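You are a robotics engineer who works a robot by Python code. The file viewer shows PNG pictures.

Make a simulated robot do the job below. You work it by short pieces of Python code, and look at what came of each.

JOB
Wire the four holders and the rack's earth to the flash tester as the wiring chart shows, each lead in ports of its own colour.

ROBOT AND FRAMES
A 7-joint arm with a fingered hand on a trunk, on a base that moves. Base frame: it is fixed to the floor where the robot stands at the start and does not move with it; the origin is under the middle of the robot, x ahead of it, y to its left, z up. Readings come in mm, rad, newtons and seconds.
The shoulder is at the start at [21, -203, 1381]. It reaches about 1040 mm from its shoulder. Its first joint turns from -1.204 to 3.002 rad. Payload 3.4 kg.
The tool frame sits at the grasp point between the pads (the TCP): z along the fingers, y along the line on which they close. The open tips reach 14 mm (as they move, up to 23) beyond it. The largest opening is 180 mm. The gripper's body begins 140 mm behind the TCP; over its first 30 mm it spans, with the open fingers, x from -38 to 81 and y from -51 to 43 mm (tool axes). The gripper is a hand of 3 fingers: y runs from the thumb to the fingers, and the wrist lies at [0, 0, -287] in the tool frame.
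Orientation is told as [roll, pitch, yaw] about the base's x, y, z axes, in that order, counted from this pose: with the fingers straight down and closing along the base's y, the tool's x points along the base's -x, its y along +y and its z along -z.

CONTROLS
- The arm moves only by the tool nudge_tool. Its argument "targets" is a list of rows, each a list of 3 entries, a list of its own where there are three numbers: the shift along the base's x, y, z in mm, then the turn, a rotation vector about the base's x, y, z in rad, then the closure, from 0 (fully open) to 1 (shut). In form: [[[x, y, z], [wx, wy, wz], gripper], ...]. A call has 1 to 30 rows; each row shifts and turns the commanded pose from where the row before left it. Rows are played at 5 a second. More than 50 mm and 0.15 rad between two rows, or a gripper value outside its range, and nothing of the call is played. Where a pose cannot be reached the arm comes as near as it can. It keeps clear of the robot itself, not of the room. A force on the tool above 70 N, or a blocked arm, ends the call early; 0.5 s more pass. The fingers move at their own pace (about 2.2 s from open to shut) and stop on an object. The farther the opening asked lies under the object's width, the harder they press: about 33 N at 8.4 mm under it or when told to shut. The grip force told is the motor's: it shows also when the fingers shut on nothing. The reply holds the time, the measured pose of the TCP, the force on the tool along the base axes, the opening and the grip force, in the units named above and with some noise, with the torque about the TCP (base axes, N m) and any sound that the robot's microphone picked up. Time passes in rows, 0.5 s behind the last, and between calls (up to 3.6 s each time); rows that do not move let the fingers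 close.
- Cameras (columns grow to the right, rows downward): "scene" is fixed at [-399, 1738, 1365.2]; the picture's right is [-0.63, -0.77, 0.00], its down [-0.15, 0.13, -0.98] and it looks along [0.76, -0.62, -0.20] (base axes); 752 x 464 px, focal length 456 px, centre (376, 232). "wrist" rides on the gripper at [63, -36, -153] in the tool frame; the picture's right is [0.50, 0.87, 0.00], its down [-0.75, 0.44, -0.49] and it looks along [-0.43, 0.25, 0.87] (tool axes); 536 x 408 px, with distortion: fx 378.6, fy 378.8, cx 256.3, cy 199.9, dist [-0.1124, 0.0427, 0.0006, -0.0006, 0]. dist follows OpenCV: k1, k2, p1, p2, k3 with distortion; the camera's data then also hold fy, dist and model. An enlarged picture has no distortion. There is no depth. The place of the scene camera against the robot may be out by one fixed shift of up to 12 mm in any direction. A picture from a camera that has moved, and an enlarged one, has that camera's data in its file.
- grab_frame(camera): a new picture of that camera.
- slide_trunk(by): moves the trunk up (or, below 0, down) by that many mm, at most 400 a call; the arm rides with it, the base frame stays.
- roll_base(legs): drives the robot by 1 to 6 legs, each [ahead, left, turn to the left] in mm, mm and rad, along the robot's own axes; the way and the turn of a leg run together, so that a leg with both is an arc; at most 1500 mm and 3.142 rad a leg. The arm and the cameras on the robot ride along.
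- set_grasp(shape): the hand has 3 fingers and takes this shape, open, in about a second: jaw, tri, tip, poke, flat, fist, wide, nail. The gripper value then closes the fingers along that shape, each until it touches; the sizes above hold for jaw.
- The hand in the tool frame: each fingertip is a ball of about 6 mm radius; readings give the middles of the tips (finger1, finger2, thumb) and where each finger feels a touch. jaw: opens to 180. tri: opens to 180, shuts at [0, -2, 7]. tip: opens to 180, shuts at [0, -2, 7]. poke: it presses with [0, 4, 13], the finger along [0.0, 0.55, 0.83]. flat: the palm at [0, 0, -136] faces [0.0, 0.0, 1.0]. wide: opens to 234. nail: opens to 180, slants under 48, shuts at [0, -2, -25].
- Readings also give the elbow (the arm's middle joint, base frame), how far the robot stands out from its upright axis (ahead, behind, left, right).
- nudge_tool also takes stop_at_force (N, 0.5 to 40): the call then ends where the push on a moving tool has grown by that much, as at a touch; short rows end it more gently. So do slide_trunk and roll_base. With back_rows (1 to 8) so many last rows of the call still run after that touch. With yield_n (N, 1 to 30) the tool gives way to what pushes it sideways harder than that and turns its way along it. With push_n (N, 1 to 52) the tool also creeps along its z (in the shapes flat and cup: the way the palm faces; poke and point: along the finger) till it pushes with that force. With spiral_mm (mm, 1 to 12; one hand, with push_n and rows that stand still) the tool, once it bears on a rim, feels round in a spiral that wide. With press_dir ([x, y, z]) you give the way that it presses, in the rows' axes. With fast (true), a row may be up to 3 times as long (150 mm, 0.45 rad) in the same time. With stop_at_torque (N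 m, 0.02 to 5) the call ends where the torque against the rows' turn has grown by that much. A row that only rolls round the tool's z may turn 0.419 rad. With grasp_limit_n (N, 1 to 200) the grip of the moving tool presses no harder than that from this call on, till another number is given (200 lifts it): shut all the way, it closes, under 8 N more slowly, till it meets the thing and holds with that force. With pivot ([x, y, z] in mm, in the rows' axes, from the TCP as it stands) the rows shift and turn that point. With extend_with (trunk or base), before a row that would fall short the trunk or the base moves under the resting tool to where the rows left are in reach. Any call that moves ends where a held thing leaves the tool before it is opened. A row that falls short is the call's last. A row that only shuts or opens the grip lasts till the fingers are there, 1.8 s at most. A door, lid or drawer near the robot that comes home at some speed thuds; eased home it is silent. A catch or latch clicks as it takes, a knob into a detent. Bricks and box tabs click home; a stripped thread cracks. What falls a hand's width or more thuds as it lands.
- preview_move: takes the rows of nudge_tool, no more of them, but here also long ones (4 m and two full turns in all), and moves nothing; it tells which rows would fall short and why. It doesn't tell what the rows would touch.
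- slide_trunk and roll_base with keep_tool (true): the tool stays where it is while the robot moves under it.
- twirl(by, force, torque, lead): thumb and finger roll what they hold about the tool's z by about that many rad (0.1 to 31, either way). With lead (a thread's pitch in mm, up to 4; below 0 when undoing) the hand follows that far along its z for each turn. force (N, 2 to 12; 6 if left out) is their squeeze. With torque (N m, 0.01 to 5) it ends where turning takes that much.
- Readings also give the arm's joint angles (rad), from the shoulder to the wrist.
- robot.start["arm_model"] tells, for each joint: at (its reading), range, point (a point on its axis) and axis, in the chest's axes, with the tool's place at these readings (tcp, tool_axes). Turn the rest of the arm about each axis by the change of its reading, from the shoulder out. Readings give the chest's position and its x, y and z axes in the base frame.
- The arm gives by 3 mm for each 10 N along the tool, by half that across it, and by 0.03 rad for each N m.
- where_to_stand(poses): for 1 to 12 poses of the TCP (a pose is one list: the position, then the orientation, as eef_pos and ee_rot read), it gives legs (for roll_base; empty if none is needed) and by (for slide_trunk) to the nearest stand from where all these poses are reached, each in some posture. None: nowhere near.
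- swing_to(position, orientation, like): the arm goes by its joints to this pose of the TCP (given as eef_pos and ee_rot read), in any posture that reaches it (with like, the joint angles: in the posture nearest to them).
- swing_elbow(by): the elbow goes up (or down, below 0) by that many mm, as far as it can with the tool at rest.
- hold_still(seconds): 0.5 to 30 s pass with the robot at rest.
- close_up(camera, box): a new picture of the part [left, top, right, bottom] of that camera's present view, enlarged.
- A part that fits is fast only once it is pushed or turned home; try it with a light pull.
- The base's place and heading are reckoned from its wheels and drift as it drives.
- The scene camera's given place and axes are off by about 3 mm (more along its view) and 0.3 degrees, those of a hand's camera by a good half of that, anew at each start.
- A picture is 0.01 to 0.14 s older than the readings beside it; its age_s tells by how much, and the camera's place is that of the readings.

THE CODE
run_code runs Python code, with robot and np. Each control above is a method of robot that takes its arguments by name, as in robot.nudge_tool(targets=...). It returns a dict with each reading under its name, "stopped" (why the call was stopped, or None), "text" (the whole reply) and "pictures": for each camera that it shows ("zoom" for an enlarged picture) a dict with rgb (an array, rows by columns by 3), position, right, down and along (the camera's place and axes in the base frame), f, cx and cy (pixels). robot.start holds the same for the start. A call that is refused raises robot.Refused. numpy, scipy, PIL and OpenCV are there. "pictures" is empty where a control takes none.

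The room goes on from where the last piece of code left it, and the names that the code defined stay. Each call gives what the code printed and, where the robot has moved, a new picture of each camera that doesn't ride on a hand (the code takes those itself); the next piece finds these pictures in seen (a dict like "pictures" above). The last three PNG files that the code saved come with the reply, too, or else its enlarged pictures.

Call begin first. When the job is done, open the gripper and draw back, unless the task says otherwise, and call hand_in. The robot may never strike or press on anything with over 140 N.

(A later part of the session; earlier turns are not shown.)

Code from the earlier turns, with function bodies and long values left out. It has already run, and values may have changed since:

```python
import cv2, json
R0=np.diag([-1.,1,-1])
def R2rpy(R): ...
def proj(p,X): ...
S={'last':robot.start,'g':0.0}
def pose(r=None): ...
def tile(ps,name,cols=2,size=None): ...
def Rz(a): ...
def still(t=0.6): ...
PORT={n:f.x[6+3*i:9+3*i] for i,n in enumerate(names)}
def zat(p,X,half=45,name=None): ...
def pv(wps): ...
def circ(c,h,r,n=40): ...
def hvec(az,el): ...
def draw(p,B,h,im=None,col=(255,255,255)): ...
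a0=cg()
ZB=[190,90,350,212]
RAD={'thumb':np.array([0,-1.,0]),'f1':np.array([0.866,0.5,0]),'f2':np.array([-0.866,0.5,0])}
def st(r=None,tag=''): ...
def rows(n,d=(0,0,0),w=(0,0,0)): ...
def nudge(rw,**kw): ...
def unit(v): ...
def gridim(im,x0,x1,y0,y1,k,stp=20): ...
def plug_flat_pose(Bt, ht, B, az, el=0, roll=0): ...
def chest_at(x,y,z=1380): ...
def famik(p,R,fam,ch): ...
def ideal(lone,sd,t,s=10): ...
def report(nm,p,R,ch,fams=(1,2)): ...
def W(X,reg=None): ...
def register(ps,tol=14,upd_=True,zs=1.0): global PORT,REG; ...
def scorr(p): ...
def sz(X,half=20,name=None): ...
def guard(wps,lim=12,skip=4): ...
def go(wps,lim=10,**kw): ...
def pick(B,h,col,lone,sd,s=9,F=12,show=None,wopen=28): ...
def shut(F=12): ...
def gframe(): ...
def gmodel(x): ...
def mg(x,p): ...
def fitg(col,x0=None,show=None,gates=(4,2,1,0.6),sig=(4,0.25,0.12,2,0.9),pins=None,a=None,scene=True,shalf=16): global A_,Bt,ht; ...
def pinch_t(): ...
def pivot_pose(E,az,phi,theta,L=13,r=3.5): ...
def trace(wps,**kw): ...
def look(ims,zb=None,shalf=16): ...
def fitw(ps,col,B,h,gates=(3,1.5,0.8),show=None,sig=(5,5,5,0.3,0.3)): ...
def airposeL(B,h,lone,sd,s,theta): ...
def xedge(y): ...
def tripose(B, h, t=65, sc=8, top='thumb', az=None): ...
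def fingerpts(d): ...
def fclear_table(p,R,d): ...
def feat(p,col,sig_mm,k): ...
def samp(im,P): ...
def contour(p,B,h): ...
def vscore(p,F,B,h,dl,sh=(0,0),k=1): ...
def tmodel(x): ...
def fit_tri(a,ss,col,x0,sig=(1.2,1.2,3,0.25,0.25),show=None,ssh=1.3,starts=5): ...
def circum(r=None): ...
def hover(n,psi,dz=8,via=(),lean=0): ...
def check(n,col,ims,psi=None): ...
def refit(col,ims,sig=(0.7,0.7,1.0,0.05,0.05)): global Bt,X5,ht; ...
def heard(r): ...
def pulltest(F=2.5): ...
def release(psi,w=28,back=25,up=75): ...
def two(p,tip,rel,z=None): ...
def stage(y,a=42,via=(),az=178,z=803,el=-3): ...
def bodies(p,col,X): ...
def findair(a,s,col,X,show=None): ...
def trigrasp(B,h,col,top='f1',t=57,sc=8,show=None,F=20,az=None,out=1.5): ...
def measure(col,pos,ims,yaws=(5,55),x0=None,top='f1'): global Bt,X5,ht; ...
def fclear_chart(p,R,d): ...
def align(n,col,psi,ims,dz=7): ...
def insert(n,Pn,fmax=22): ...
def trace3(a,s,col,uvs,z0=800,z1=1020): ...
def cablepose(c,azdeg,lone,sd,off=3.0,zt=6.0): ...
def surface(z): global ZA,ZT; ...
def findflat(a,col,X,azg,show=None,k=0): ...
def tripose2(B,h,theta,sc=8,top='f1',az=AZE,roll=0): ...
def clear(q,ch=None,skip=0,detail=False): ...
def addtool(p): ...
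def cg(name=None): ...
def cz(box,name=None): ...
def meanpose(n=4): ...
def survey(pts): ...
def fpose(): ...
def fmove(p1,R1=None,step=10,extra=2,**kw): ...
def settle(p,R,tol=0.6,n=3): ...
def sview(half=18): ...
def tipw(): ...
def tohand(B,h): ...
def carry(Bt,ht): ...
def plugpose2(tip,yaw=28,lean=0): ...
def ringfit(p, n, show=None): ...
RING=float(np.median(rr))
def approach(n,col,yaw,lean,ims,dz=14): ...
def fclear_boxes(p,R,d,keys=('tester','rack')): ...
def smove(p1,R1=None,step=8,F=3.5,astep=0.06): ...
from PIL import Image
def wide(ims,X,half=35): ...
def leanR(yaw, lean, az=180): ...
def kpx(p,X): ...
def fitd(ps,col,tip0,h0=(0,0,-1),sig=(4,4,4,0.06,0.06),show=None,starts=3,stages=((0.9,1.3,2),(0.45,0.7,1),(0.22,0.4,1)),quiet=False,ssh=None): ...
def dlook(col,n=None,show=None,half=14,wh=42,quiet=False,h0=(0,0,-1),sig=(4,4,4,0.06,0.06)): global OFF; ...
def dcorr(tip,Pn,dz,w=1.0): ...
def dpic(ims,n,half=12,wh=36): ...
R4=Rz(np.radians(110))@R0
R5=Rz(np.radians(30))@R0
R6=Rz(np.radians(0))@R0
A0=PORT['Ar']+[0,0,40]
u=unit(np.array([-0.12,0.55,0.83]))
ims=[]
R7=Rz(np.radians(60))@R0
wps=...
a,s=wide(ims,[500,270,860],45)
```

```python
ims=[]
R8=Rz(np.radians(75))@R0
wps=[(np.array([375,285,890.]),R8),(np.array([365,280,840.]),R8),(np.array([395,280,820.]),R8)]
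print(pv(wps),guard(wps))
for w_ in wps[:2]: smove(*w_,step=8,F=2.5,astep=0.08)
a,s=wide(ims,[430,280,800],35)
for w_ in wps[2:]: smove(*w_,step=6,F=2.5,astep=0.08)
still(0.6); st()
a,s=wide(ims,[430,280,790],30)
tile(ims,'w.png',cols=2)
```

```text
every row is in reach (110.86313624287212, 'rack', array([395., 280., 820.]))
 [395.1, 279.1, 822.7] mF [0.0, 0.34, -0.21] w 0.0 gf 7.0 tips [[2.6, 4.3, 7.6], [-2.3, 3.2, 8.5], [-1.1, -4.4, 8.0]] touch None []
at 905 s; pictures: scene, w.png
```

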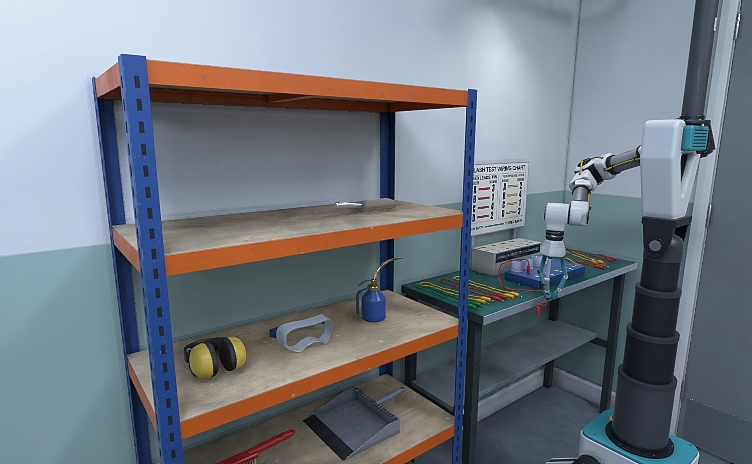

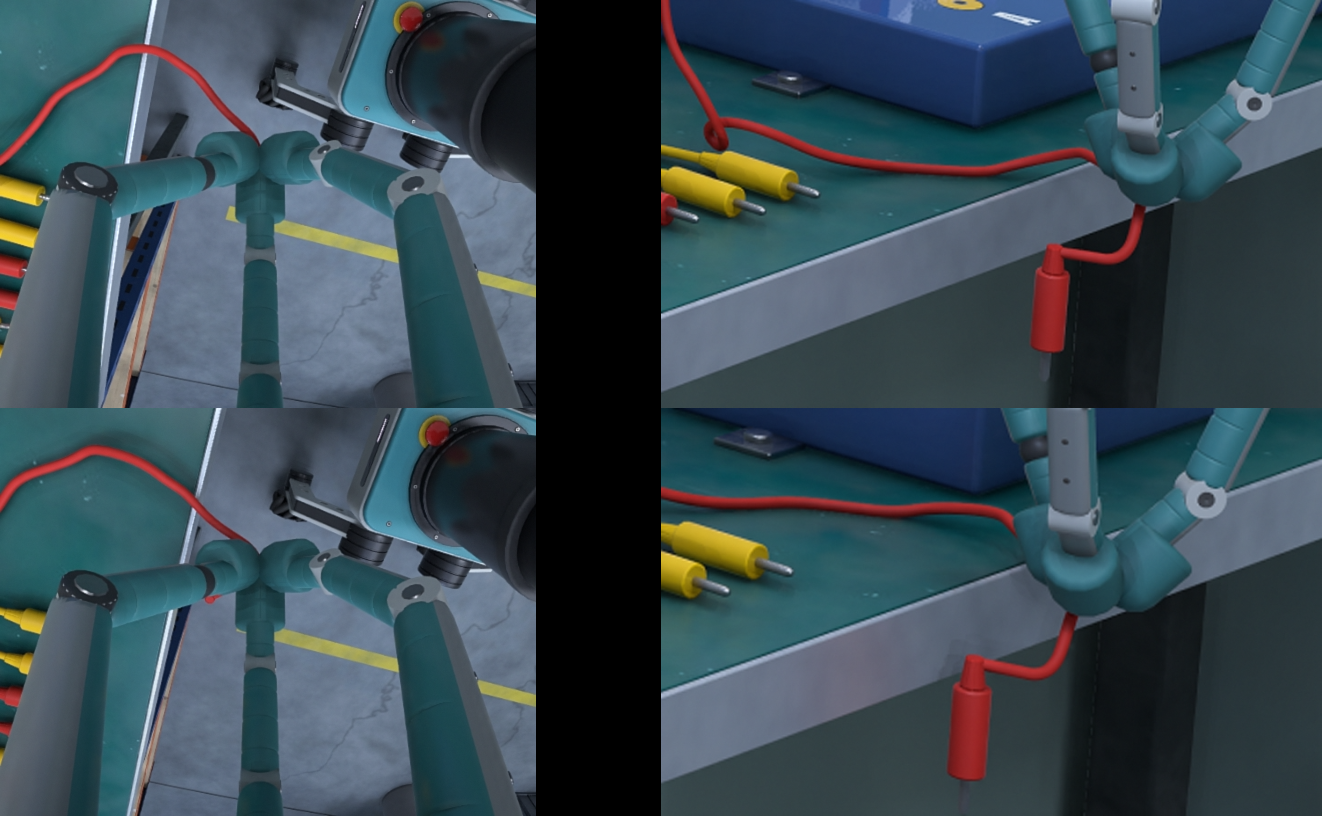

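```python
ims=[]
smove([388,280,812],R8,step=5,F=2.5)
S['g']=1-26/180; nudge(rows(5))
p0,Ra=pose()
smove(p0+[-4,0,35],R8,step=6,F=2.5)
S['g']=1-60/180
R9=leanR(-30,10,180)
go([(np.array([385,290,880.]),R9)]); still(1.5); st()
a,s=wide(ims,[420,280,780],30)
tile(ims,'w.png',cols=2)
```

```text
[383.9, 291.9, 882.0] mF [0.01, -0.24, -0.09] w 58.3 gf 0.1 tips [[32.0, 17.9, 7.6], [-32.2, 17.6, 8.0], [-0.3, -36.4, 7.9]] touch None []
at 916 s; pictures: scene, w.png
```

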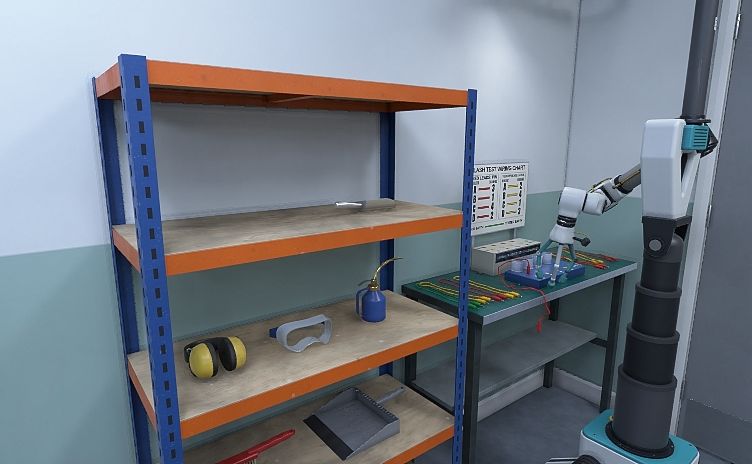

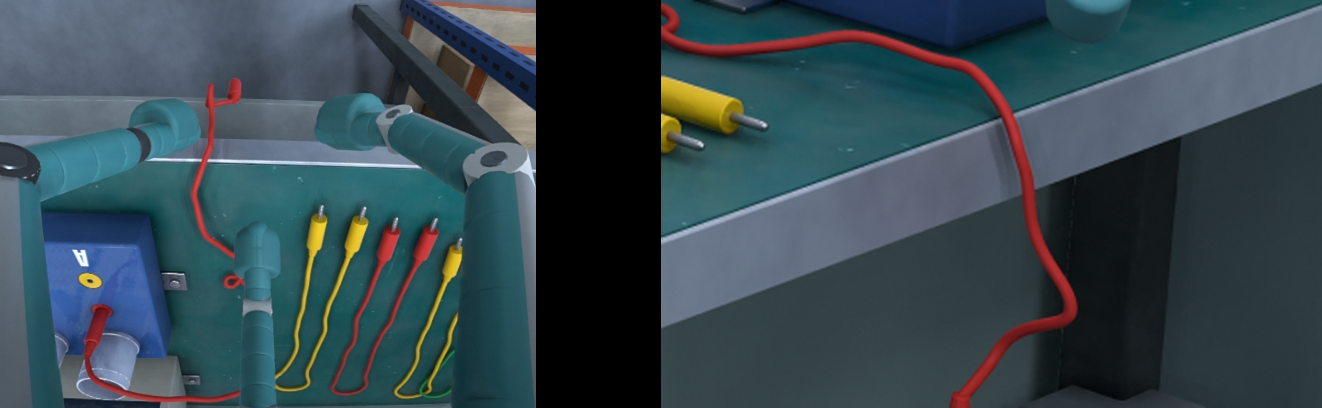

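```python
ims=[]
a=cz([180,50,290,134]); s=sz([425,290,660],20)
B,h=findair(a,s,'r',[425,290,660],None)
B,h=fitd([a,s],'r',B+43*h,show=ims)
print(B,xedge(B[1]))
tile(ims,'w.png',cols=2)
```

```text
blob [428.568 272.747 683.812] [1.025351025585449, 1.0253510255853688] [-0.004  0.001 -1.   ]
fitw B [429.956 272.199 697.973] az 170.6 el -90.0 [(87, 0.14), (204, 0.16)]
fitd tip [429.99 272.25 654.95] h [ 0.002  0.001 -1.   ] scores [32, 54] [-86, -86, -85]
[429.908 272.207 697.95 ] 432.00557738005426
at 916 s; pictures: w.png
```

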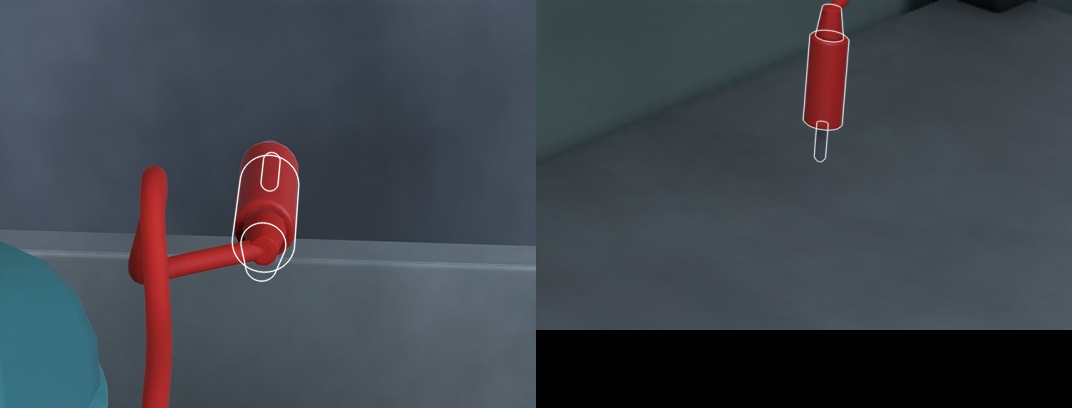

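```python
ims=[]
pg,Rg=tripose2(B,h,35,sc=10)
print(pg,np.degrees(R2rpy(Rg)),Rg[:,2],[round(fclear_table(pg,Rg,d),1) for d in (6,12,16)])
wps=[(np.array([340,272,800.]),Rg),(pg+[-60,0,10],Rg),(pg+[-30,0,0],Rg)]
print(pv(wps),guard(wps))
go(wps[:2],g=1-34/180,step=20)
smove(*wps[2],step=6,F=2.5); still(0.8)
a0=cg(); a=zat(a0,B+10*h,70); s=sz(B+[-10,0,0],20)
B2,h2=fitd([a,s],'r',B+43*h,show=ims)
st()
tile(ims,'w.png',cols=2)
```

```text
[433.653 272.086 693.275] [19.295 29.784 33.177] [-0.573  0.02  -0.819] [-7.0, -7.0, -7.0]
every row is in reach (-39.872620302037376, 'table', array([404., 272., 693.]))
Traceback (most recent call last):
  File "code128", line 6, in <module>
    go(wps[:2],g=1-34/180,step=20)
    ~~^^^^^^^^^^^^^^^^^^^^^^^^^^^^
  File "code48", line 17, in go
    if wst[0]<lim: raise RuntimeError('clearance %s'%(wst,))
                   ^^^^^^^^^^^^^^^^^^^^^^^^^^^^^^^^^^^^^^^^^
RuntimeError: clearance (-29.872278066935905, 'table', array([374., 272., 703.]))
at 916 s; pictures: scene
```

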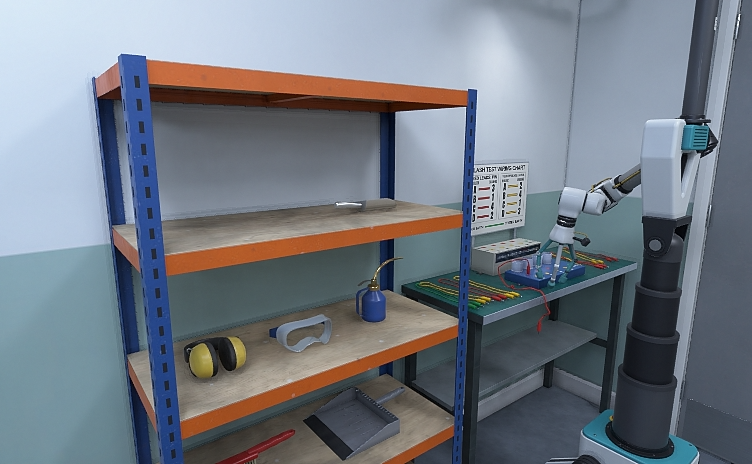

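```python
ims=[]
pg,Rg=tripose2(B,h,-35,sc=10)
print(pg,np.degrees(R2rpy(Rg)),Rg[:,2],Rg@RAD['f1'],[round(fclear_table(pg,Rg,d),1) for d in (6,12,16)])
wps=[(np.array([340,272,800.]),Rg),(pg+[-60,0,10],Rg),(pg+[-30,0,0],Rg)]
print(pv(wps),guard(wps),guard(wps+[(pg,Rg)]))
go(wps[:2],g=1-34/180,step=20)
smove(*wps[2],step=6,F=2.5); still(0.8)
a0=cg(); a=zat(a0,B+10*h,70); s=sz(B+[-10,0,0],20)
B2,h2=fitd([a,s],'r',B+43*h,show=ims)
st()
tile(ims,'w.png',cols=2)
```

```text
[426.201 272.347 693.275] [-19.295 -29.784  33.177] [ 0.573 -0.02  -0.819] [-0.819  0.029 -0.574] [15.4, 12.4, 10.4]
would fall short: row 1, 2 (row 1: the arm would meet the robot's body; short by 9.0 mm and 0.105 rad; another posture of the arm reaches the last pose; with extend_with the robot looks for a place from which the rows are in reach) (-22.041268163170812, 'self', array([340., 272., 800.])) (-22.041268163170812, 'self', array([340., 272., 800.]))
Traceback (most recent call last):
  File "code129", line 6, in <module>
    go(wps[:2],g=1-34/180,step=20)
    ~~^^^^^^^^^^^^^^^^^^^^^^^^^^^^
  File "code48", line 15, in go
    if 'fall short' in t: raise RuntimeError(t)
                          ^^^^^^^^^^^^^^^^^^^^^
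RuntimeError: would fall short: row 1, 2 (row 1: the arm would meet the robot's body; short by 9.0 mm and 0.105 rad; another posture of the arm reaches the last pose; with extend_with the robot looks for a place from which the rows are in reach)
at 916 s; pictures: scene
```

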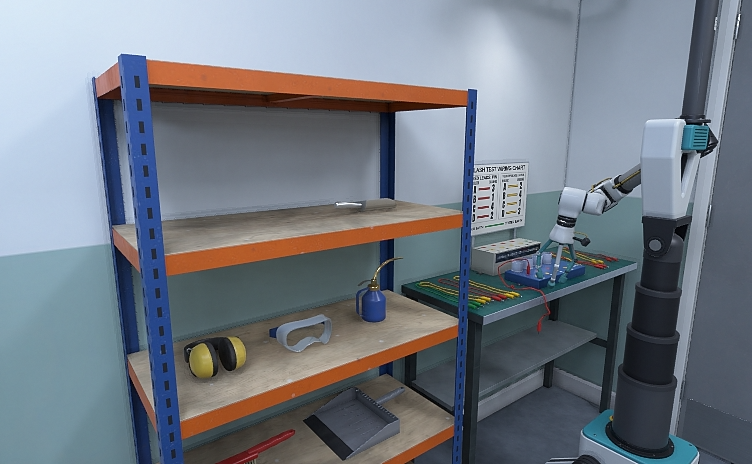

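```python
def tpose(B,h,lean,az,sc=10,dyaw=0):
    R=leanR(az-150+dyaw,lean,az)   # f1 on the leaning side
    return B+sc*h-R@np.array([0,0,6.5]),R
for az in (178,190,200):
  for ln in (32,36):
    pg,Rg=tpose(B,h,ln,az); u=hvec(np.radians(az),0)
    wps=[(pg+u*45+[0,0,130],Rg),(pg+u*40+[0,0,10],Rg),(pg+u*25,Rg),(pg,Rg)]
    print(az,ln,(Rg@RAD['f1']).round(2),round(fclear_table(pg,Rg,16),1),pv(wps)[:90],guard(wps))
```

```text
178 32 [-0.85  0.03 -0.53] 7.1 every row is in reach (10.937937253901339, 'table', array([426., 272., 693.]))
178 36 [-0.81  0.03 -0.59] 11.6 every row is in reach (12.546894229745078, 'self', array([381., 274., 823.]))
190 32 [-0.84 -0.15 -0.53] -4.2 every row is in reach (9.785219102102715, 'table', array([427., 272., 693.]))
190 36 [-0.8  -0.14 -0.59] 1.1 every row is in reach (5.584727238070911, 'self', array([382., 264., 823.]))
200 32 [-0.8  -0.29 -0.53] -7.0 every row is in reach (6.231036719206564, 'table', array([427., 271., 693.]))
200 36 [-0.76 -0.28 -0.59] -7.0 every row is in reach (12.867257398297468, 'table', array([426., 271., 693.]))
at 916 s; pictures: scene
```

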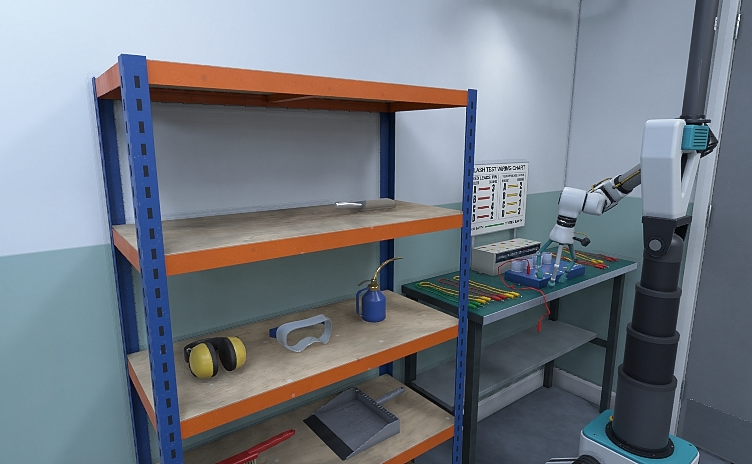

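```python
ims=[]
pg,Rg=tpose(B,h,35,178); u=hvec(np.radians(178),0)
wps=[(pg+u*45+[0,0,150],Rg),(pg+u*43+[0,0,10],Rg),(pg+u*25,Rg)]
go(wps[:1],g=1-34/180,step=20)
smove(*wps[1],step=10,F=3)
smove(*wps[2],step=6,F=2.5); still(0.8)
a0=cg(); a=zat(a0,B+10*h,70); s=sz(B+[-10,0,0],20)
B2,h2=fitd([a,s],'r',B+43*h,show=ims)
st()
tile(ims,'w.png',cols=2)
```

```text
fitd tip [429.52 275.16 653.98] h [ 0.018 -0.001 -1.   ] scores [51, 16] [-66, -65, -65]
 [401.2, 274.5, 692.5] mF [0.03, 0.1, 0.03] w 33.7 gf 0.0 tips [[19.7, 11.7, 7.3], [-19.6, 11.2, 7.3], [0.2, -22.6, 6.8]] touch None []
at 926 s; pictures: scene, w.png
```

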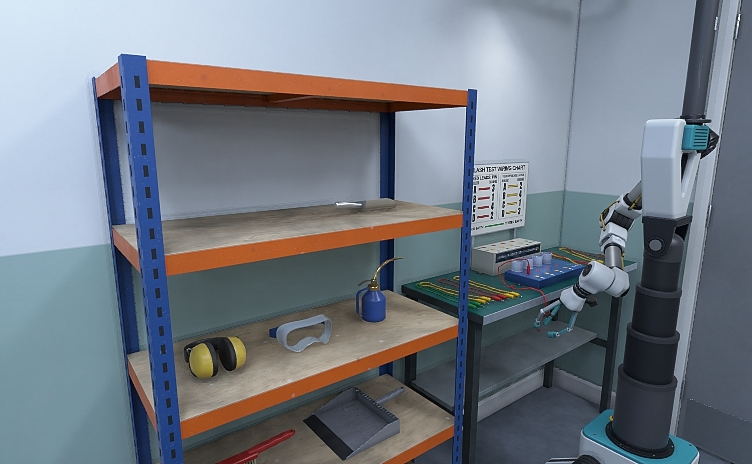

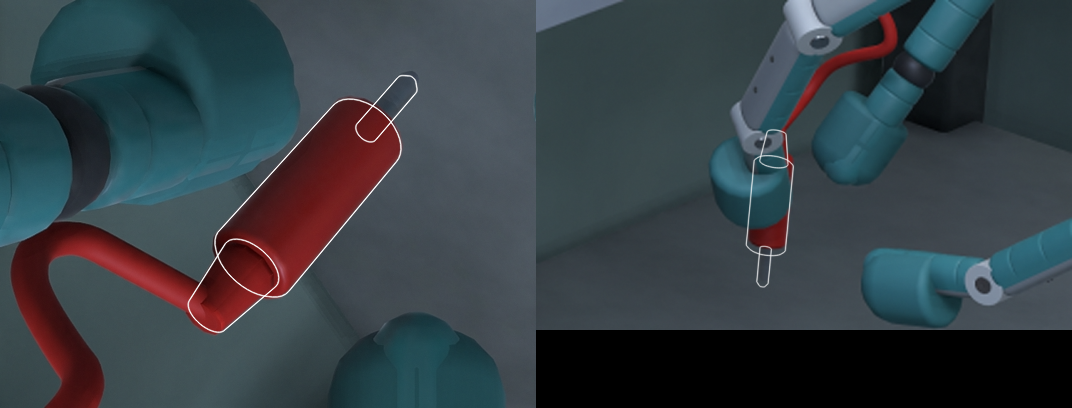

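```python
ims=[]
pg,Rg=tpose(B2,np.array([0,0,-1.]),35,178)
smove(pg,Rg,step=4,F=2.5); still(0.8)
a0=cg(); a=zat(a0,B2+10*h,70); s=sz(B2+[-10,0,0],20)
B3,h3=fitd([a,s],'r',B2+43*h2,show=ims)
st(); print('grip point in tool',a['tR'].T@(B3+10*h3-a['tp']))
tile(ims,'w.png',cols=2)
```

```text
fitd tip [430.64 274.77 655.66] h [ 0.006 -0.005 -1.   ] scores [43, 49] [-93, -93, -92]
 [426.2, 274.2, 692.7] mF [-0.07, 0.38, 0.16] w 33.7 gf 0.1 tips [[19.7, 11.7, 7.3], [-19.6, 11.2, 7.3], [0.2, -22.6, 6.8]] touch None []
grip point in tool [-1.382 -1.343  5.756]
at 929 s; pictures: scene, w.png
```

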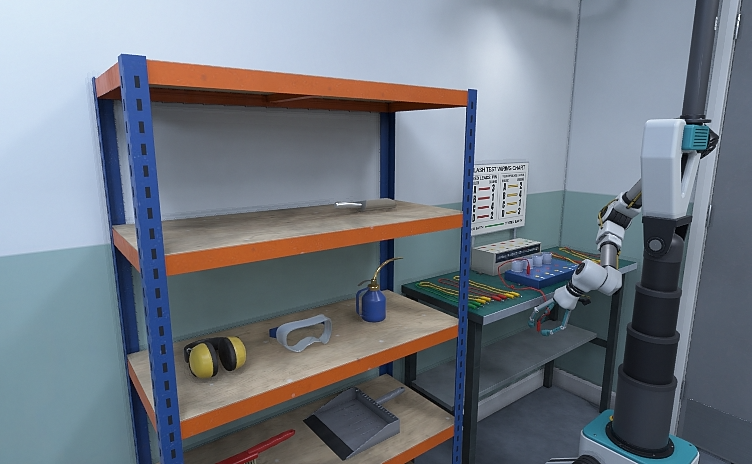

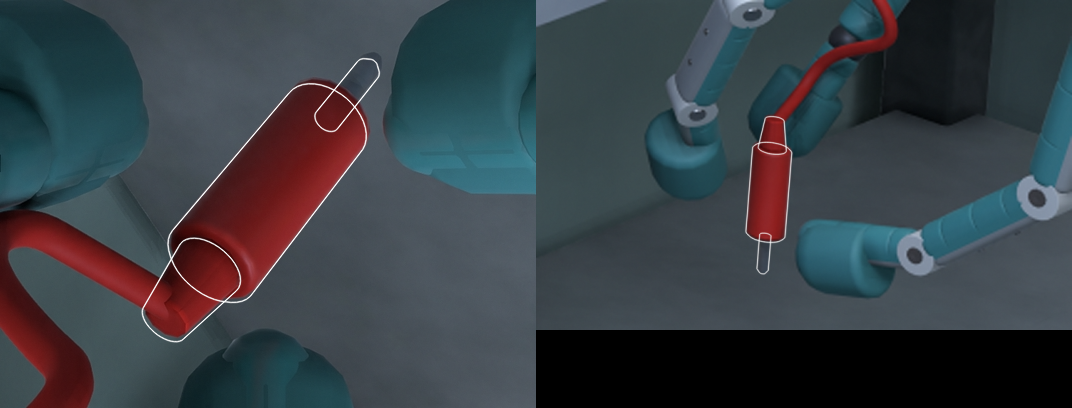

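```python
ims=[]
S['g']=1.0
nudge(rows(7),grasp_limit_n=8); st(tag='8N')
look(ims)
nudge(rows(4),grasp_limit_n=12); st(tag='12N')
p0,Ra=pose()
smove(p0+[-30,0,30],Rg,step=6,F=2.5); st()
look(ims)
print(circum())
tile(ims,'w.png',cols=2)
```

```text
8N [426.1, 274.2, 692.7] mF [0.14, 0.03, 0.09] w 7.0 gf 7.9 tips [[8.7, 5.1, 8.1], [-8.8, 5.2, 6.5], [-0.4, -8.8, 6.9]] touch [[5.4, 4.3, 7.3], [-5.2, 4.2, 6.3], [-0.5, -5.0, 6.6]] []
12N [426.1, 274.2, 692.7] mF [0.03, -0.11, 0.07] w 6.1 gf 12.1 tips [[9.4, 6.0, 8.1], [-8.8, 5.2, 6.5], [-0.2, -8.4, 7.2]] touch [[6.2, 4.1, 7.8], [-4.8, 4.0, 7.6], [0.2, -3.9, 7.1]] []
 [394.3, 274.1, 723.4] mF [0.07, 0.55, -0.13] w 6.1 gf 11.5 tips [[9.4, 6.0, 8.1], [-8.8, 5.2, 6.5], [-0.2, -8.4, 7.2]] touch [[5.6, 3.4, 7.9], [-4.7, 3.6, 7.0], [0.1, -3.8, 7.4]] []
[0.478 1.548]
at 935 s; pictures: scene, w.png
```

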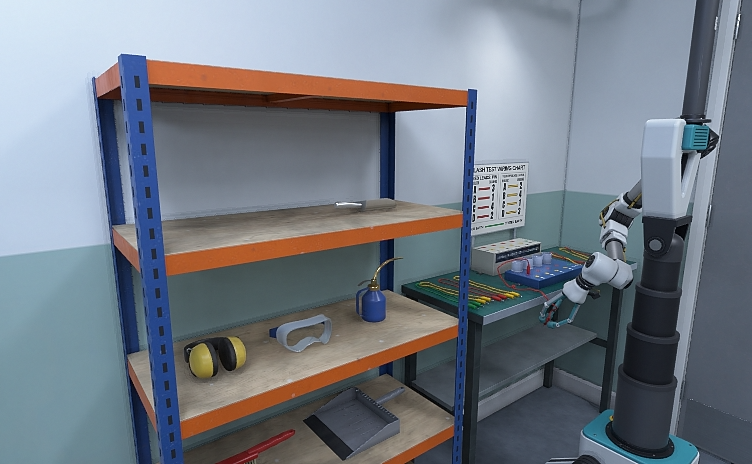

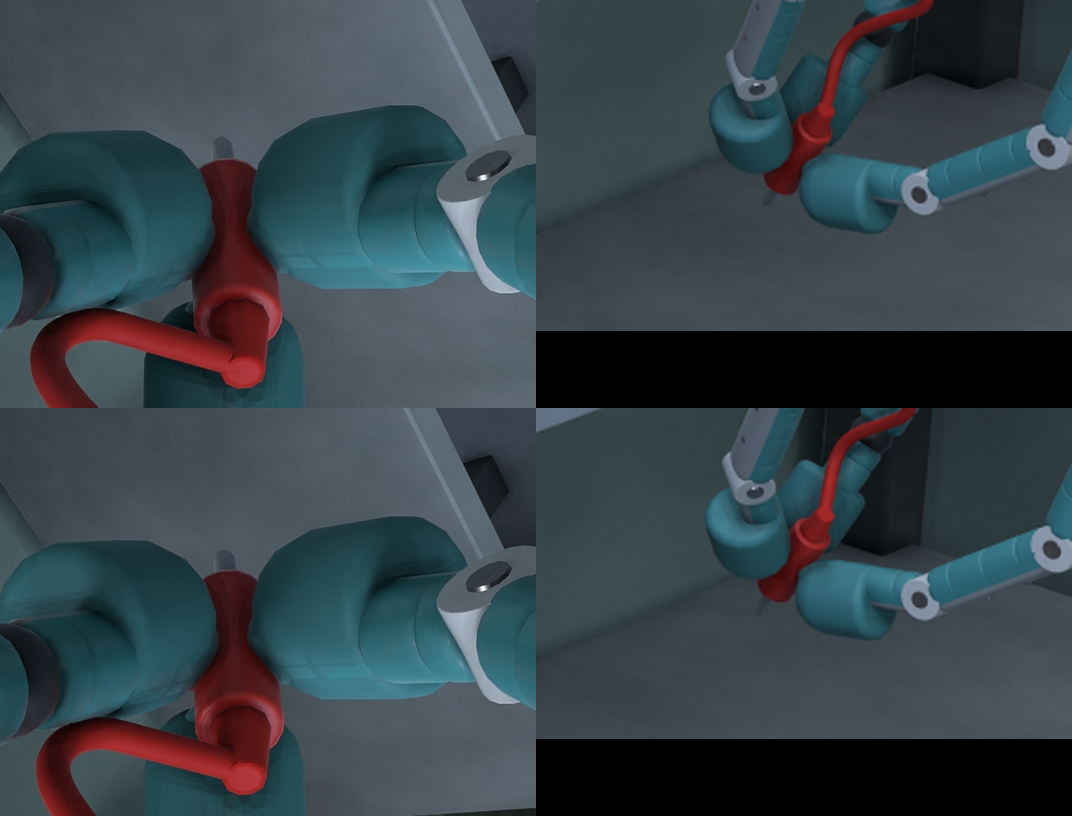

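```python
ims=[]
Rv=leanR(28,8,180)
wps=[(np.array([392,272,830.]),leanR(28,25,180)),(np.array([430,262,930.]),Rv),(np.array([600,200,1000.]),Rv)]
print(pv(wps),guard(wps))
for w_ in wps: smove(*w_,step=12,F=2.5)
still(0.8); st()
X5=np.r_[circum(),12,0,0]
r_=fit_tri(cz(ZB),[sview()],'r',X5,show=ims)
print(r_)
a,s=wide(ims,[600,200,900],45)
tile(ims,'w.png',cols=2)
```

```text
every row is in reach (47.563069831679854, 'self', array([393., 273., 777.]))
 [600.8, 197.7, 1001.9] mF [0.25, 0.12, -0.47] w 5.9 gf 12.2 tips [[9.4, 6.0, 8.1], [-9.4, 4.5, 6.7], [-0.2, -8.4, 7.2]] touch [[6.9, 3.7, 7.5], [-6.2, 2.8, 7.6], [1.1, -3.7, 6.9]] []
tri c [-0.447  2.189] s 12.2 h [ 0.127 -0.13   0.983] t 79.5 tip [ 3.471 -1.822 36.797] shifts [0.165 0.444] score 57
(array([-0.447,  2.189, 12.189,  0.129, -0.132]), array([-1.996,  3.776, -5.485]), array([ 0.127, -0.13 ,  0.983]))
at 954 s; pictures: scene, w.png
```

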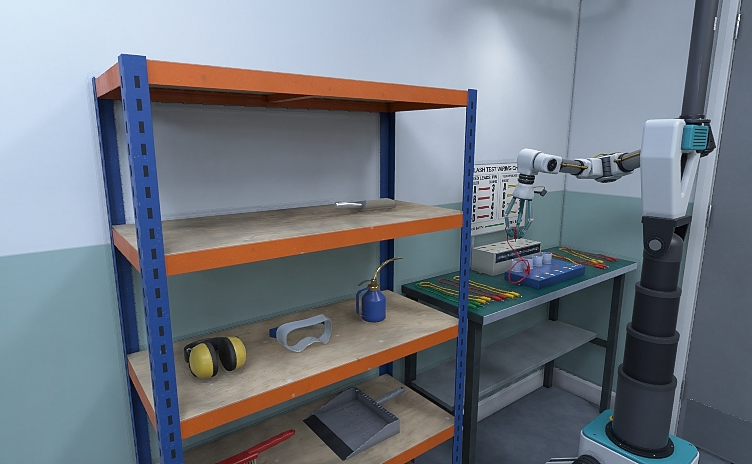

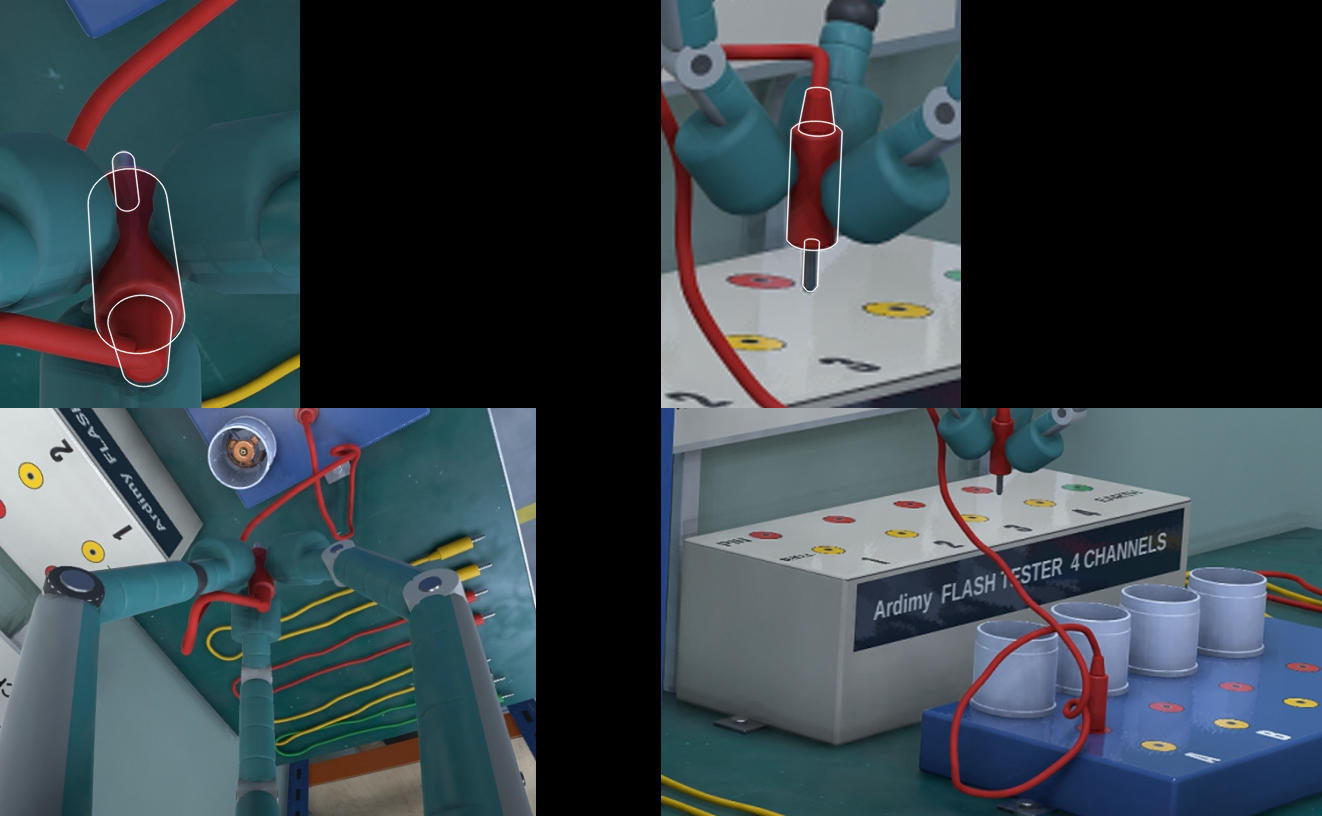

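```python
X5,Bt,ht=r_
def tlook(n,col,ims=None,sig=(0.7,0.7,1.0,0.05,0.05),scene=True,starts=2):
    global X5,Bt,ht
    ss=[sview()] if scene else []
    a=cz(ZB)
    X5,Bt,ht=fit_tri(a,ss,col,X5,sig=sig,show=None,starts=starts,ssh=1.2)
    Pn,sc_=ringfit(a,n)
    B=a['tp']+a['tR']@Bt; h=a['tR']@ht; tip=B+43*h
    print('  err',(tip-Pn).round(2),'h',h.round(3),'ring score %.0f'%sc_,'ring-PORT',(Pn-PORT[n]).round(1))
    if ims is not None:
        im=draw(a,B,h)
        cv2.polylines(im,[np.round(proj(a,circ(Pn,np.array([0,0,1.]),RING))*16).astype(np.int32)],True,(0,255,255),1,cv2.LINE_AA,4)
        ims.append(np.hstack([a['rgb'][:300,130:370],im[:300,130:370]]))
        if scene: ims.append(draw(ss[0],B,h)[60:360,226:526])
    return tip-Pn
def rel(d,still_=3,step=2.5,**kw):
    d=np.array(d,float); k=max(1,int(np.ceil(np.linalg.norm(d)/step)))
    return nudge(rows(k,tuple((d/k).tolist()))+rows(still_),**kw)
n='3r'
for ln in (0,3,5):
    p1,R1=plugpose2(PORT[n]+[0,0,-13],28,ln); print(ln,R1[:,2].round(3),fclear_chart(p1,R1,6),fclear_chart(p1,R1,12))
p1,R1=plugpose2(PORT[n]+[0,0,9],28,2)
wps=[(p1+[-70,30,60],R1),(p1+[-20,0,20],R1),(p1,R1)]
print(pv(wps),guard(wps))
```

```text
0 [ 0.051  0.175 -0.983] -10.097336288750398 -10.097336288750398
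3 [ 0.103  0.175 -0.979] -0.5865282858899263 -0.5865282858899263
5 [ 0.137  0.175 -0.975] 5.801168764768136 4.856860129505208
every row is in reach (-14.600468715626562, 'chart', array([779.,  16., 947.]))
at 954 s; pictures: scene
```

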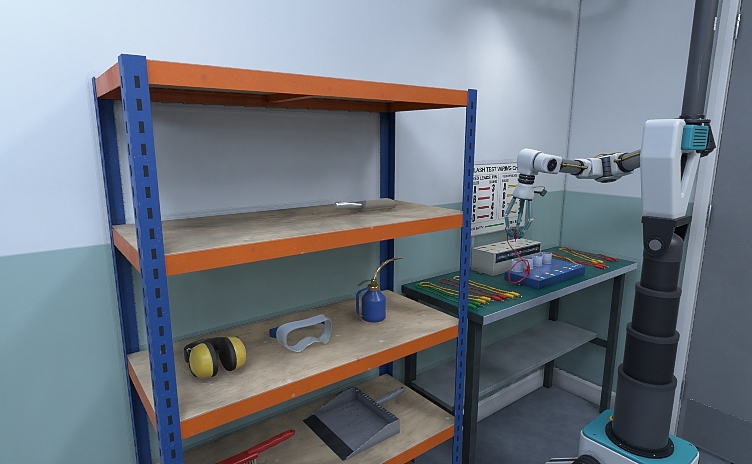

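```python
ims=[]
p1,R1=plugpose2(PORT[n]+[0,0,9],28,7)
wps=[(p1+[-70,30,60],R1),(p1+[-20,0,20],R1),(p1,R1)]
print(pv(wps),guard(wps),fclear_chart(p1,R1,6))
smove(*wps[0],step=12,F=2.5); smove(*wps[1],step=10,F=2.5); smove(*wps[2],step=4,F=2.0); still(0.6); st()
e=tlook(n,'r',ims)
tile(ims,'w.png',cols=2)
```

```text
every row is in reach (1.382677391263428, 'chart', array([776.,  16., 947.])) 11.335984345916927
 [777.1, 15.4, 947.4] mF [-0.24, 0.69, -0.24] w 5.8 gf 11.8 tips [[9.4, 6.0, 8.1], [-9.2, 4.6, 7.2], [-0.2, -8.4, 7.2]] touch [[5.9, 4.1, 7.6], [-6.3, 2.8, 7.2], [-0.3, -4.2, 7.2]] []
tri c [-0.615  2.51 ] s 12.7 h [ 0.119 -0.108  0.987] t 80.8 tip [ 2.986 -0.752 36.431] shifts [-0.912 -0.271] score 47
  err [1.27 1.86 8.88] h [ 0.117  0.025 -0.993] ring score 75 ring-PORT [-2.1 -1.3  0. ]
at 968 s; pictures: scene, w.png
```

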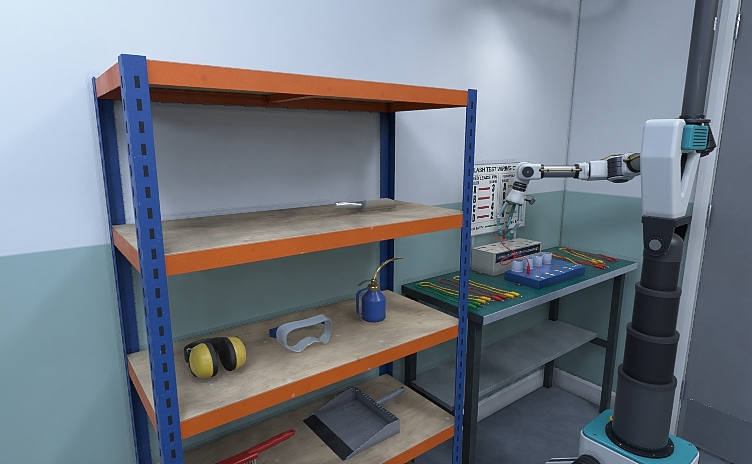

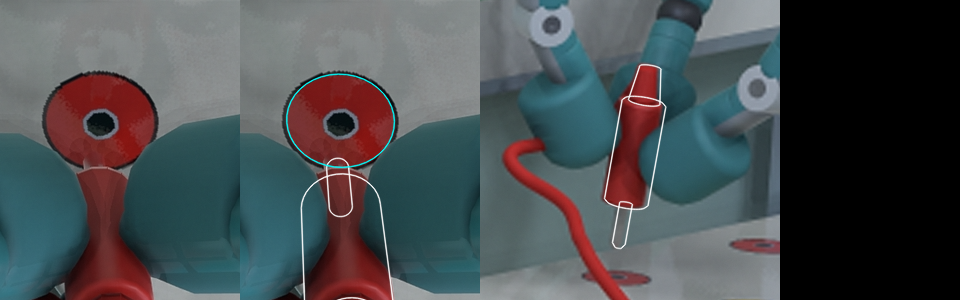

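```python
X5,Bt,ht=r_
ZC=[225,105,315,173]
def tl(n,ims=None,rep=2,scene=True):
    es=[]
    for i in range(rep):
        a=cz(ZB); Pn,sc_=ringfit(a,n)
        B=a['tp']+a['tR']@Bt; h=a['tR']@ht; tip=B+43*h; es.append(tip-Pn)
        if i<rep-1: nudge(rows(1))
    e=np.mean(es,0)
    print('  err',np.round(es,2).tolist(),'h',h.round(3),'ring %.0f'%sc_,(Pn-PORT[n]).round(1),'mF',S['last'].get('mean force'))
    if ims is not None:
        im=draw(a,B,h)
        cv2.polylines(im,[np.round(proj(a,circ(Pn,np.array([0,0,1.]),RING))*16).astype(np.int32)],True,(0,255,255),1,cv2.LINE_AA,4)
        f=lambda x: cv2.resize(np.ascontiguousarray(x[70:240,150:320]),(340,340),interpolation=cv2.INTER_CUBIC)
        row=[f(a['rgb']),f(im)]
        if scene:
            s=sz(PORT[n]+[0,0,22],12); row.append(np.ascontiguousarray(s['rgb'][62:402,206:546]))
        ims.append(np.hstack(row))
    return e
ims=[]
e=tl(n,None)
rel([-e[0],-e[1],2.0-e[2]],still_=4)
e=tl(n,ims)
tile(ims,'w.png',cols=1)
```

```text
err [[1.43, 0.77, 8.34], [1.22, 0.86, 8.53]] h [ 0.12   0.001 -0.993] ring 76 [-2.1 -1.4  0. ] mF [-0.49, 0.03, 0.09]
  err [[-0.52, -0.06, 2.9], [-0.67, -0.06, 3.1]] h [ 0.12   0.001 -0.993] ring 45 [-0.4 -0.1  0. ] mF [-0.52, -0.51, -0.24]
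at 970 s; pictures: scene, w.png
```

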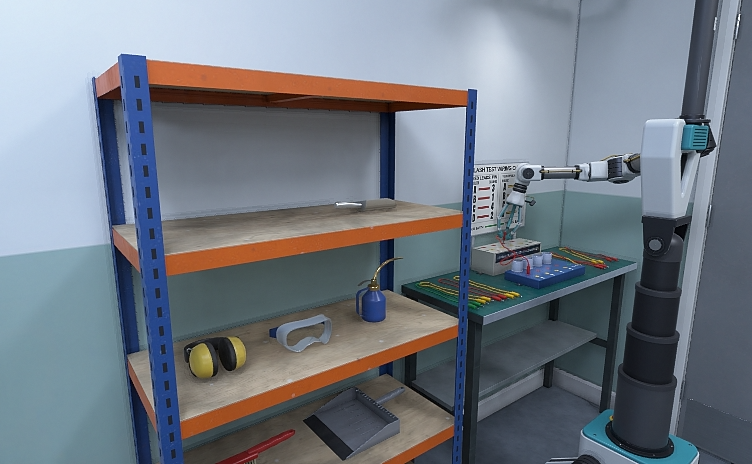

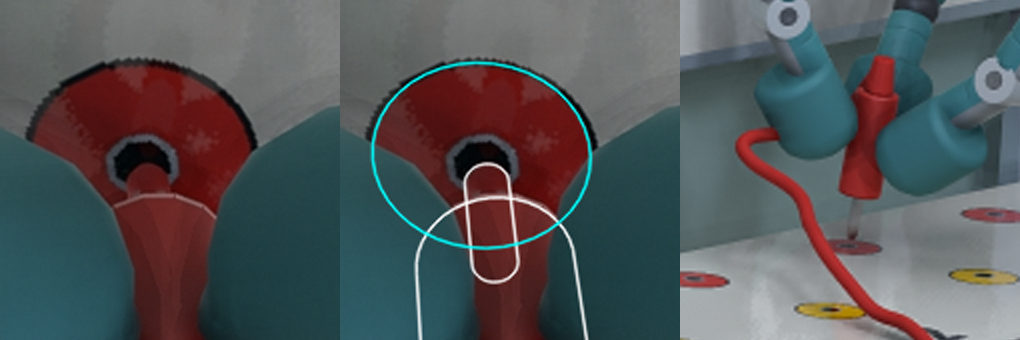

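```python
def mF(r=None):
    r=r or S['last']; return np.array(r.get('mean force') or r['force'])
def seat(e,dmax=2.5,F=1.2,step=0.7):
    # feed along plug axis until light resistance
    _,Ra=pose(); h=Ra@ht; z=e[2]
    nudge(rows(4)); f0=mF(); log=[]
    lat=-(e[:2]+h[:2]*z/abs(h[2]))
    first=True
    while z>-dmax:
        d=h*(step if z<1.8 else min(z-1.0,2.0))
        if first: d=d+np.r_[lat,0]; first=False
        nudge(rows(1,tuple(d.tolist()))+rows(3)); z+=d[2]
        f=mF()-f0; log.append((round(z,1),round(f[2],1)))
        if f[2]>F: break
    print('  seat',log); return z,f0
ims=[]
z,f0=seat(e)
e=tl(n,ims,rep=1)
tile(ims,'w.png',cols=1)
```

```text
seat [(np.float64(1.0), np.float64(-0.3)), (np.float64(0.3), np.float64(0.1)), (np.float64(-0.4), np.float64(0.2)), (np.float64(-1.1), np.float64(0.0)), (np.float64(-1.8), np.float64(0.1)), (np.float64(-2.5), np.float64(0.7)), (np.float64(-3.2), np.float64(1.8))]
  err [[0.71, -0.46, -2.32]] h [ 0.119  0.001 -0.993] ring 32 [-0.8 -0.8  0. ] mF [-0.82, 0.25, 1.74]
at 977 s; pictures: scene, w.png
```

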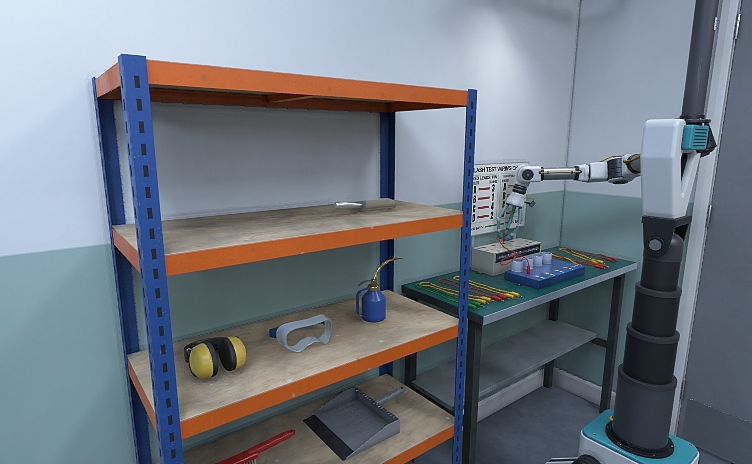

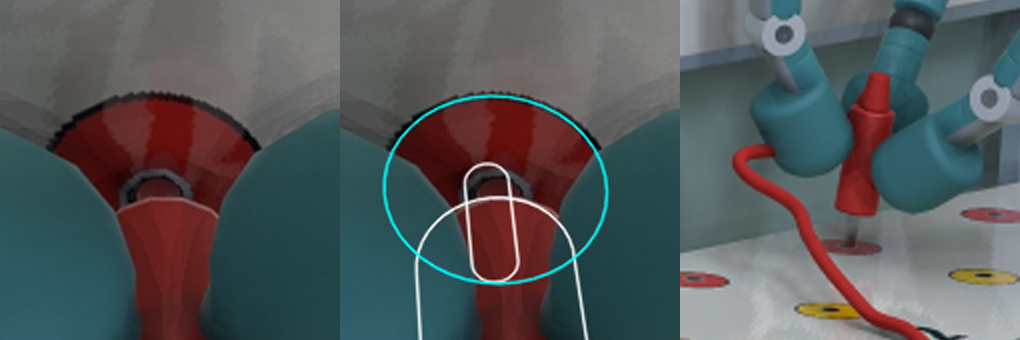

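```python
def push(z,f0,fmax=19,zmin=-19):
    _,Ra=pose(); h=Ra@ht; L=43-X5[2]+z*0.7
    lat=h[:2]*L; log=[]; snap=False
    i=0
    while z>zmin:
        d=np.r_[lat/3 if i<3 else (0,0),-0.8 if i<3 else -1.3]; i+=1
        r=nudge(rows(1,tuple(d.tolist()))+rows(2)); z+=d[2]
        f=mF()-f0; log.append((round(float(z),1),f.round(1).tolist()))
        if 'snap' in r['text'] or 'click' in r['text']: snap=True; break
        if f[2]>fmax: break
    print('  push',log,'SNAP' if snap else 'no snap',heard(r)); return snap
ims=[]
ok=push(z,f0); st()
e=tl(n,ims,rep=1)
tile(ims,'w.png',cols=1)
```

```text
push [(-4.0, [-1.5, 0.5, 2.5]), (-4.8, [-1.9, -0.2, 3.2]), (-5.6, [-2.3, -0.4, 4.3]), (-6.9, [-2.1, -0.3, 4.6]), (-8.2, [-2.1, -0.4, 3.0]), (-9.5, [-2.0, 0.0, 4.2]), (-10.8, [-2.3, 0.3, 5.4]), (-12.1, [-1.6, 0.8, 6.2]), (-13.4, [-2.3, -0.1, 7.9]), (-14.7, [-2.4, 0.0, 8.7]), (-16.0, [-2.4, -0.3, 10.2]), (-17.3, [-2.6, -0.2, 11.8]), (-18.6, [-2.5, -0.3, 12.3]), (-19.9, [-2.3, -1.0, 10.0])] SNAP ['heard: snap']
 [779.9, 15.7, 924.1] mF [-2.43, -0.98, 9.95] w 6.2 gf 11.6 tips [[6.7, 7.8, 6.1], [-10.0, 4.7, 8.4], [-0.1, -6.2, 7.5]] touch [[5.3, 4.6, 6.9], [-7.4, 2.9, 6.8], [-1.0, -4.1, 7.5]] []
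  err [[5.34, 0.85, -15.14]] h [ 0.123  0.002 -0.992] ring 17 [-2.4 -0.9  0. ] mF [-2.43, -0.98, 9.95]
at 987 s; pictures: scene, w.png
```

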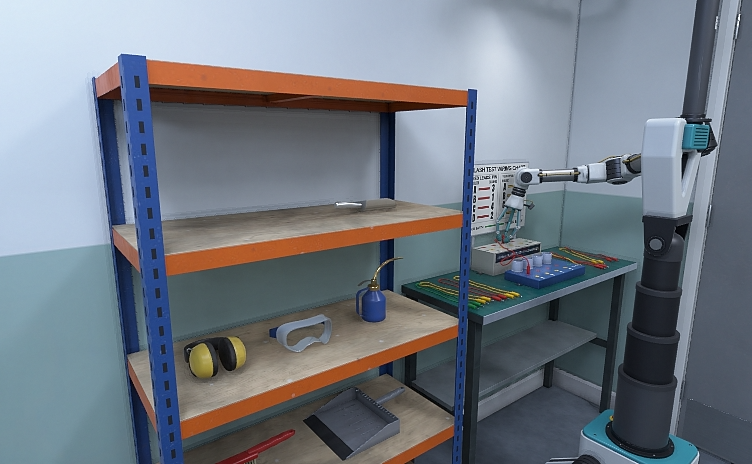

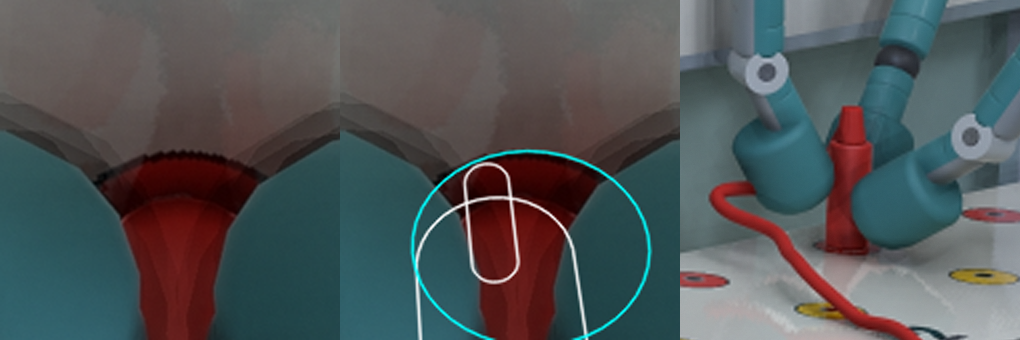

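```python
def letgo(f0,w=22,away=(-30,0,45),Fp=2.0):
    log=[]
    f=mF()-f0
    rel([f[0]*0.15,f[1]*0.15,max(f[2],0)*0.3],still_=3)
    for i in range(6):
        f=mF()-f0; log.append(round(float(f[2]),1))
        if f[2]<-Fp: break
        r=rel([0,0,0.8],still_=3)
    held=f[2]<-Fp
    rel([0,0,f[2]*0.3],still_=1)
    print('  pull',log,'HELD' if held else 'NOT HELD')
    S['g']=1-w/180; nudge(rows(5))
    p0,Ra=pose()
    smove(p0-Ra[:,2]*32,Ra,step=6,F=2.5)
    r=S['last']
    if not r['stopped']: smove(p0-Ra[:,2]*32+np.array(away,float),Ra,step=8,F=2.5)
    st(); return held
ims=[]
letgo(f0)
a,s=wide(ims,[680,120,900],50)
tile(ims,'w.png',cols=2)
```

```text
pull [5.4, 3.6, 1.7, 2.1, -0.0, -2.5] HELD
 [741.1, 7.6, 1002.4] mF [-0.19, 0.15, 0.23] w 22.2 gf 0.1 tips [[15.2, 9.0, 7.2], [-15.1, 8.2, 7.6], [-0.6, -18.4, 8.0]] touch None []
at 1000 s; pictures: scene, w.png
```

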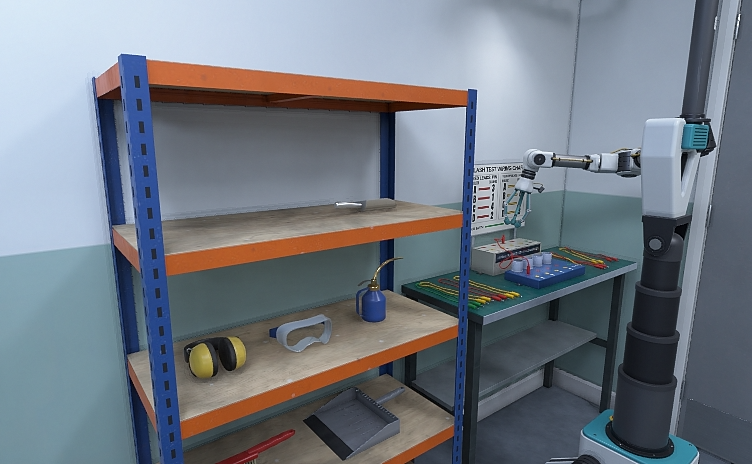

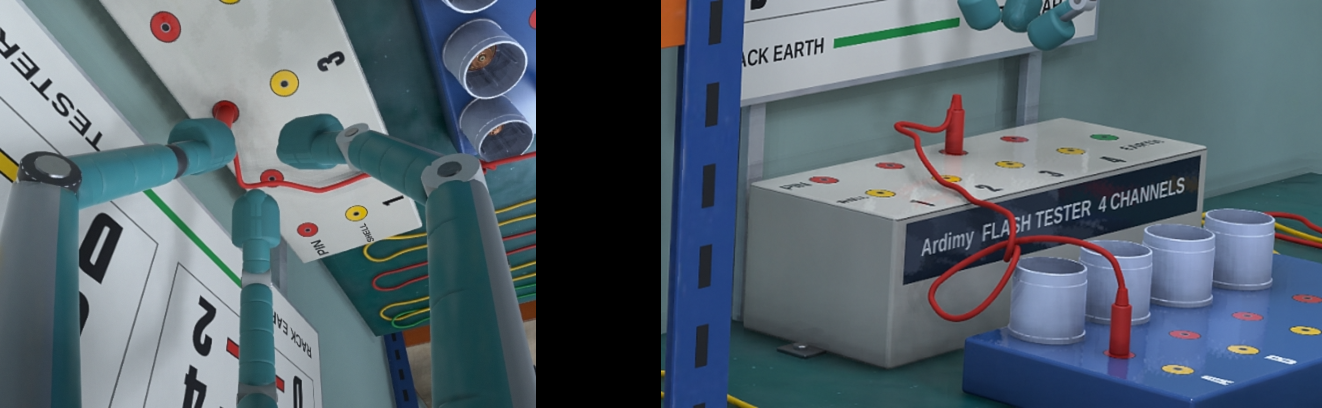

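```python
Rv=leanR(-30,0)
def over(pos,yaw=-30,lean=0,g=0.25):
    R=leanR(yaw,lean)
    go([(np.array(pos,float),R)],g=g); still(0.6); return cg()
go([(np.array([680,60,1060.]),leanR(10,8))],g=0.5)
a1=over([640,140,1040])
a2=over([540,340,960])
Image.fromarray(np.hstack([a1['rgb'],a2['rgb']])).resize((1608,612),Image.BICUBIC).save('w.png')
register([a1,a2],upd_=False)
```

```text
reg [-1.206 -0.525  1.032  4.922] n 8 rms 0.54
at 1006 s; pictures: scene, w.png
```

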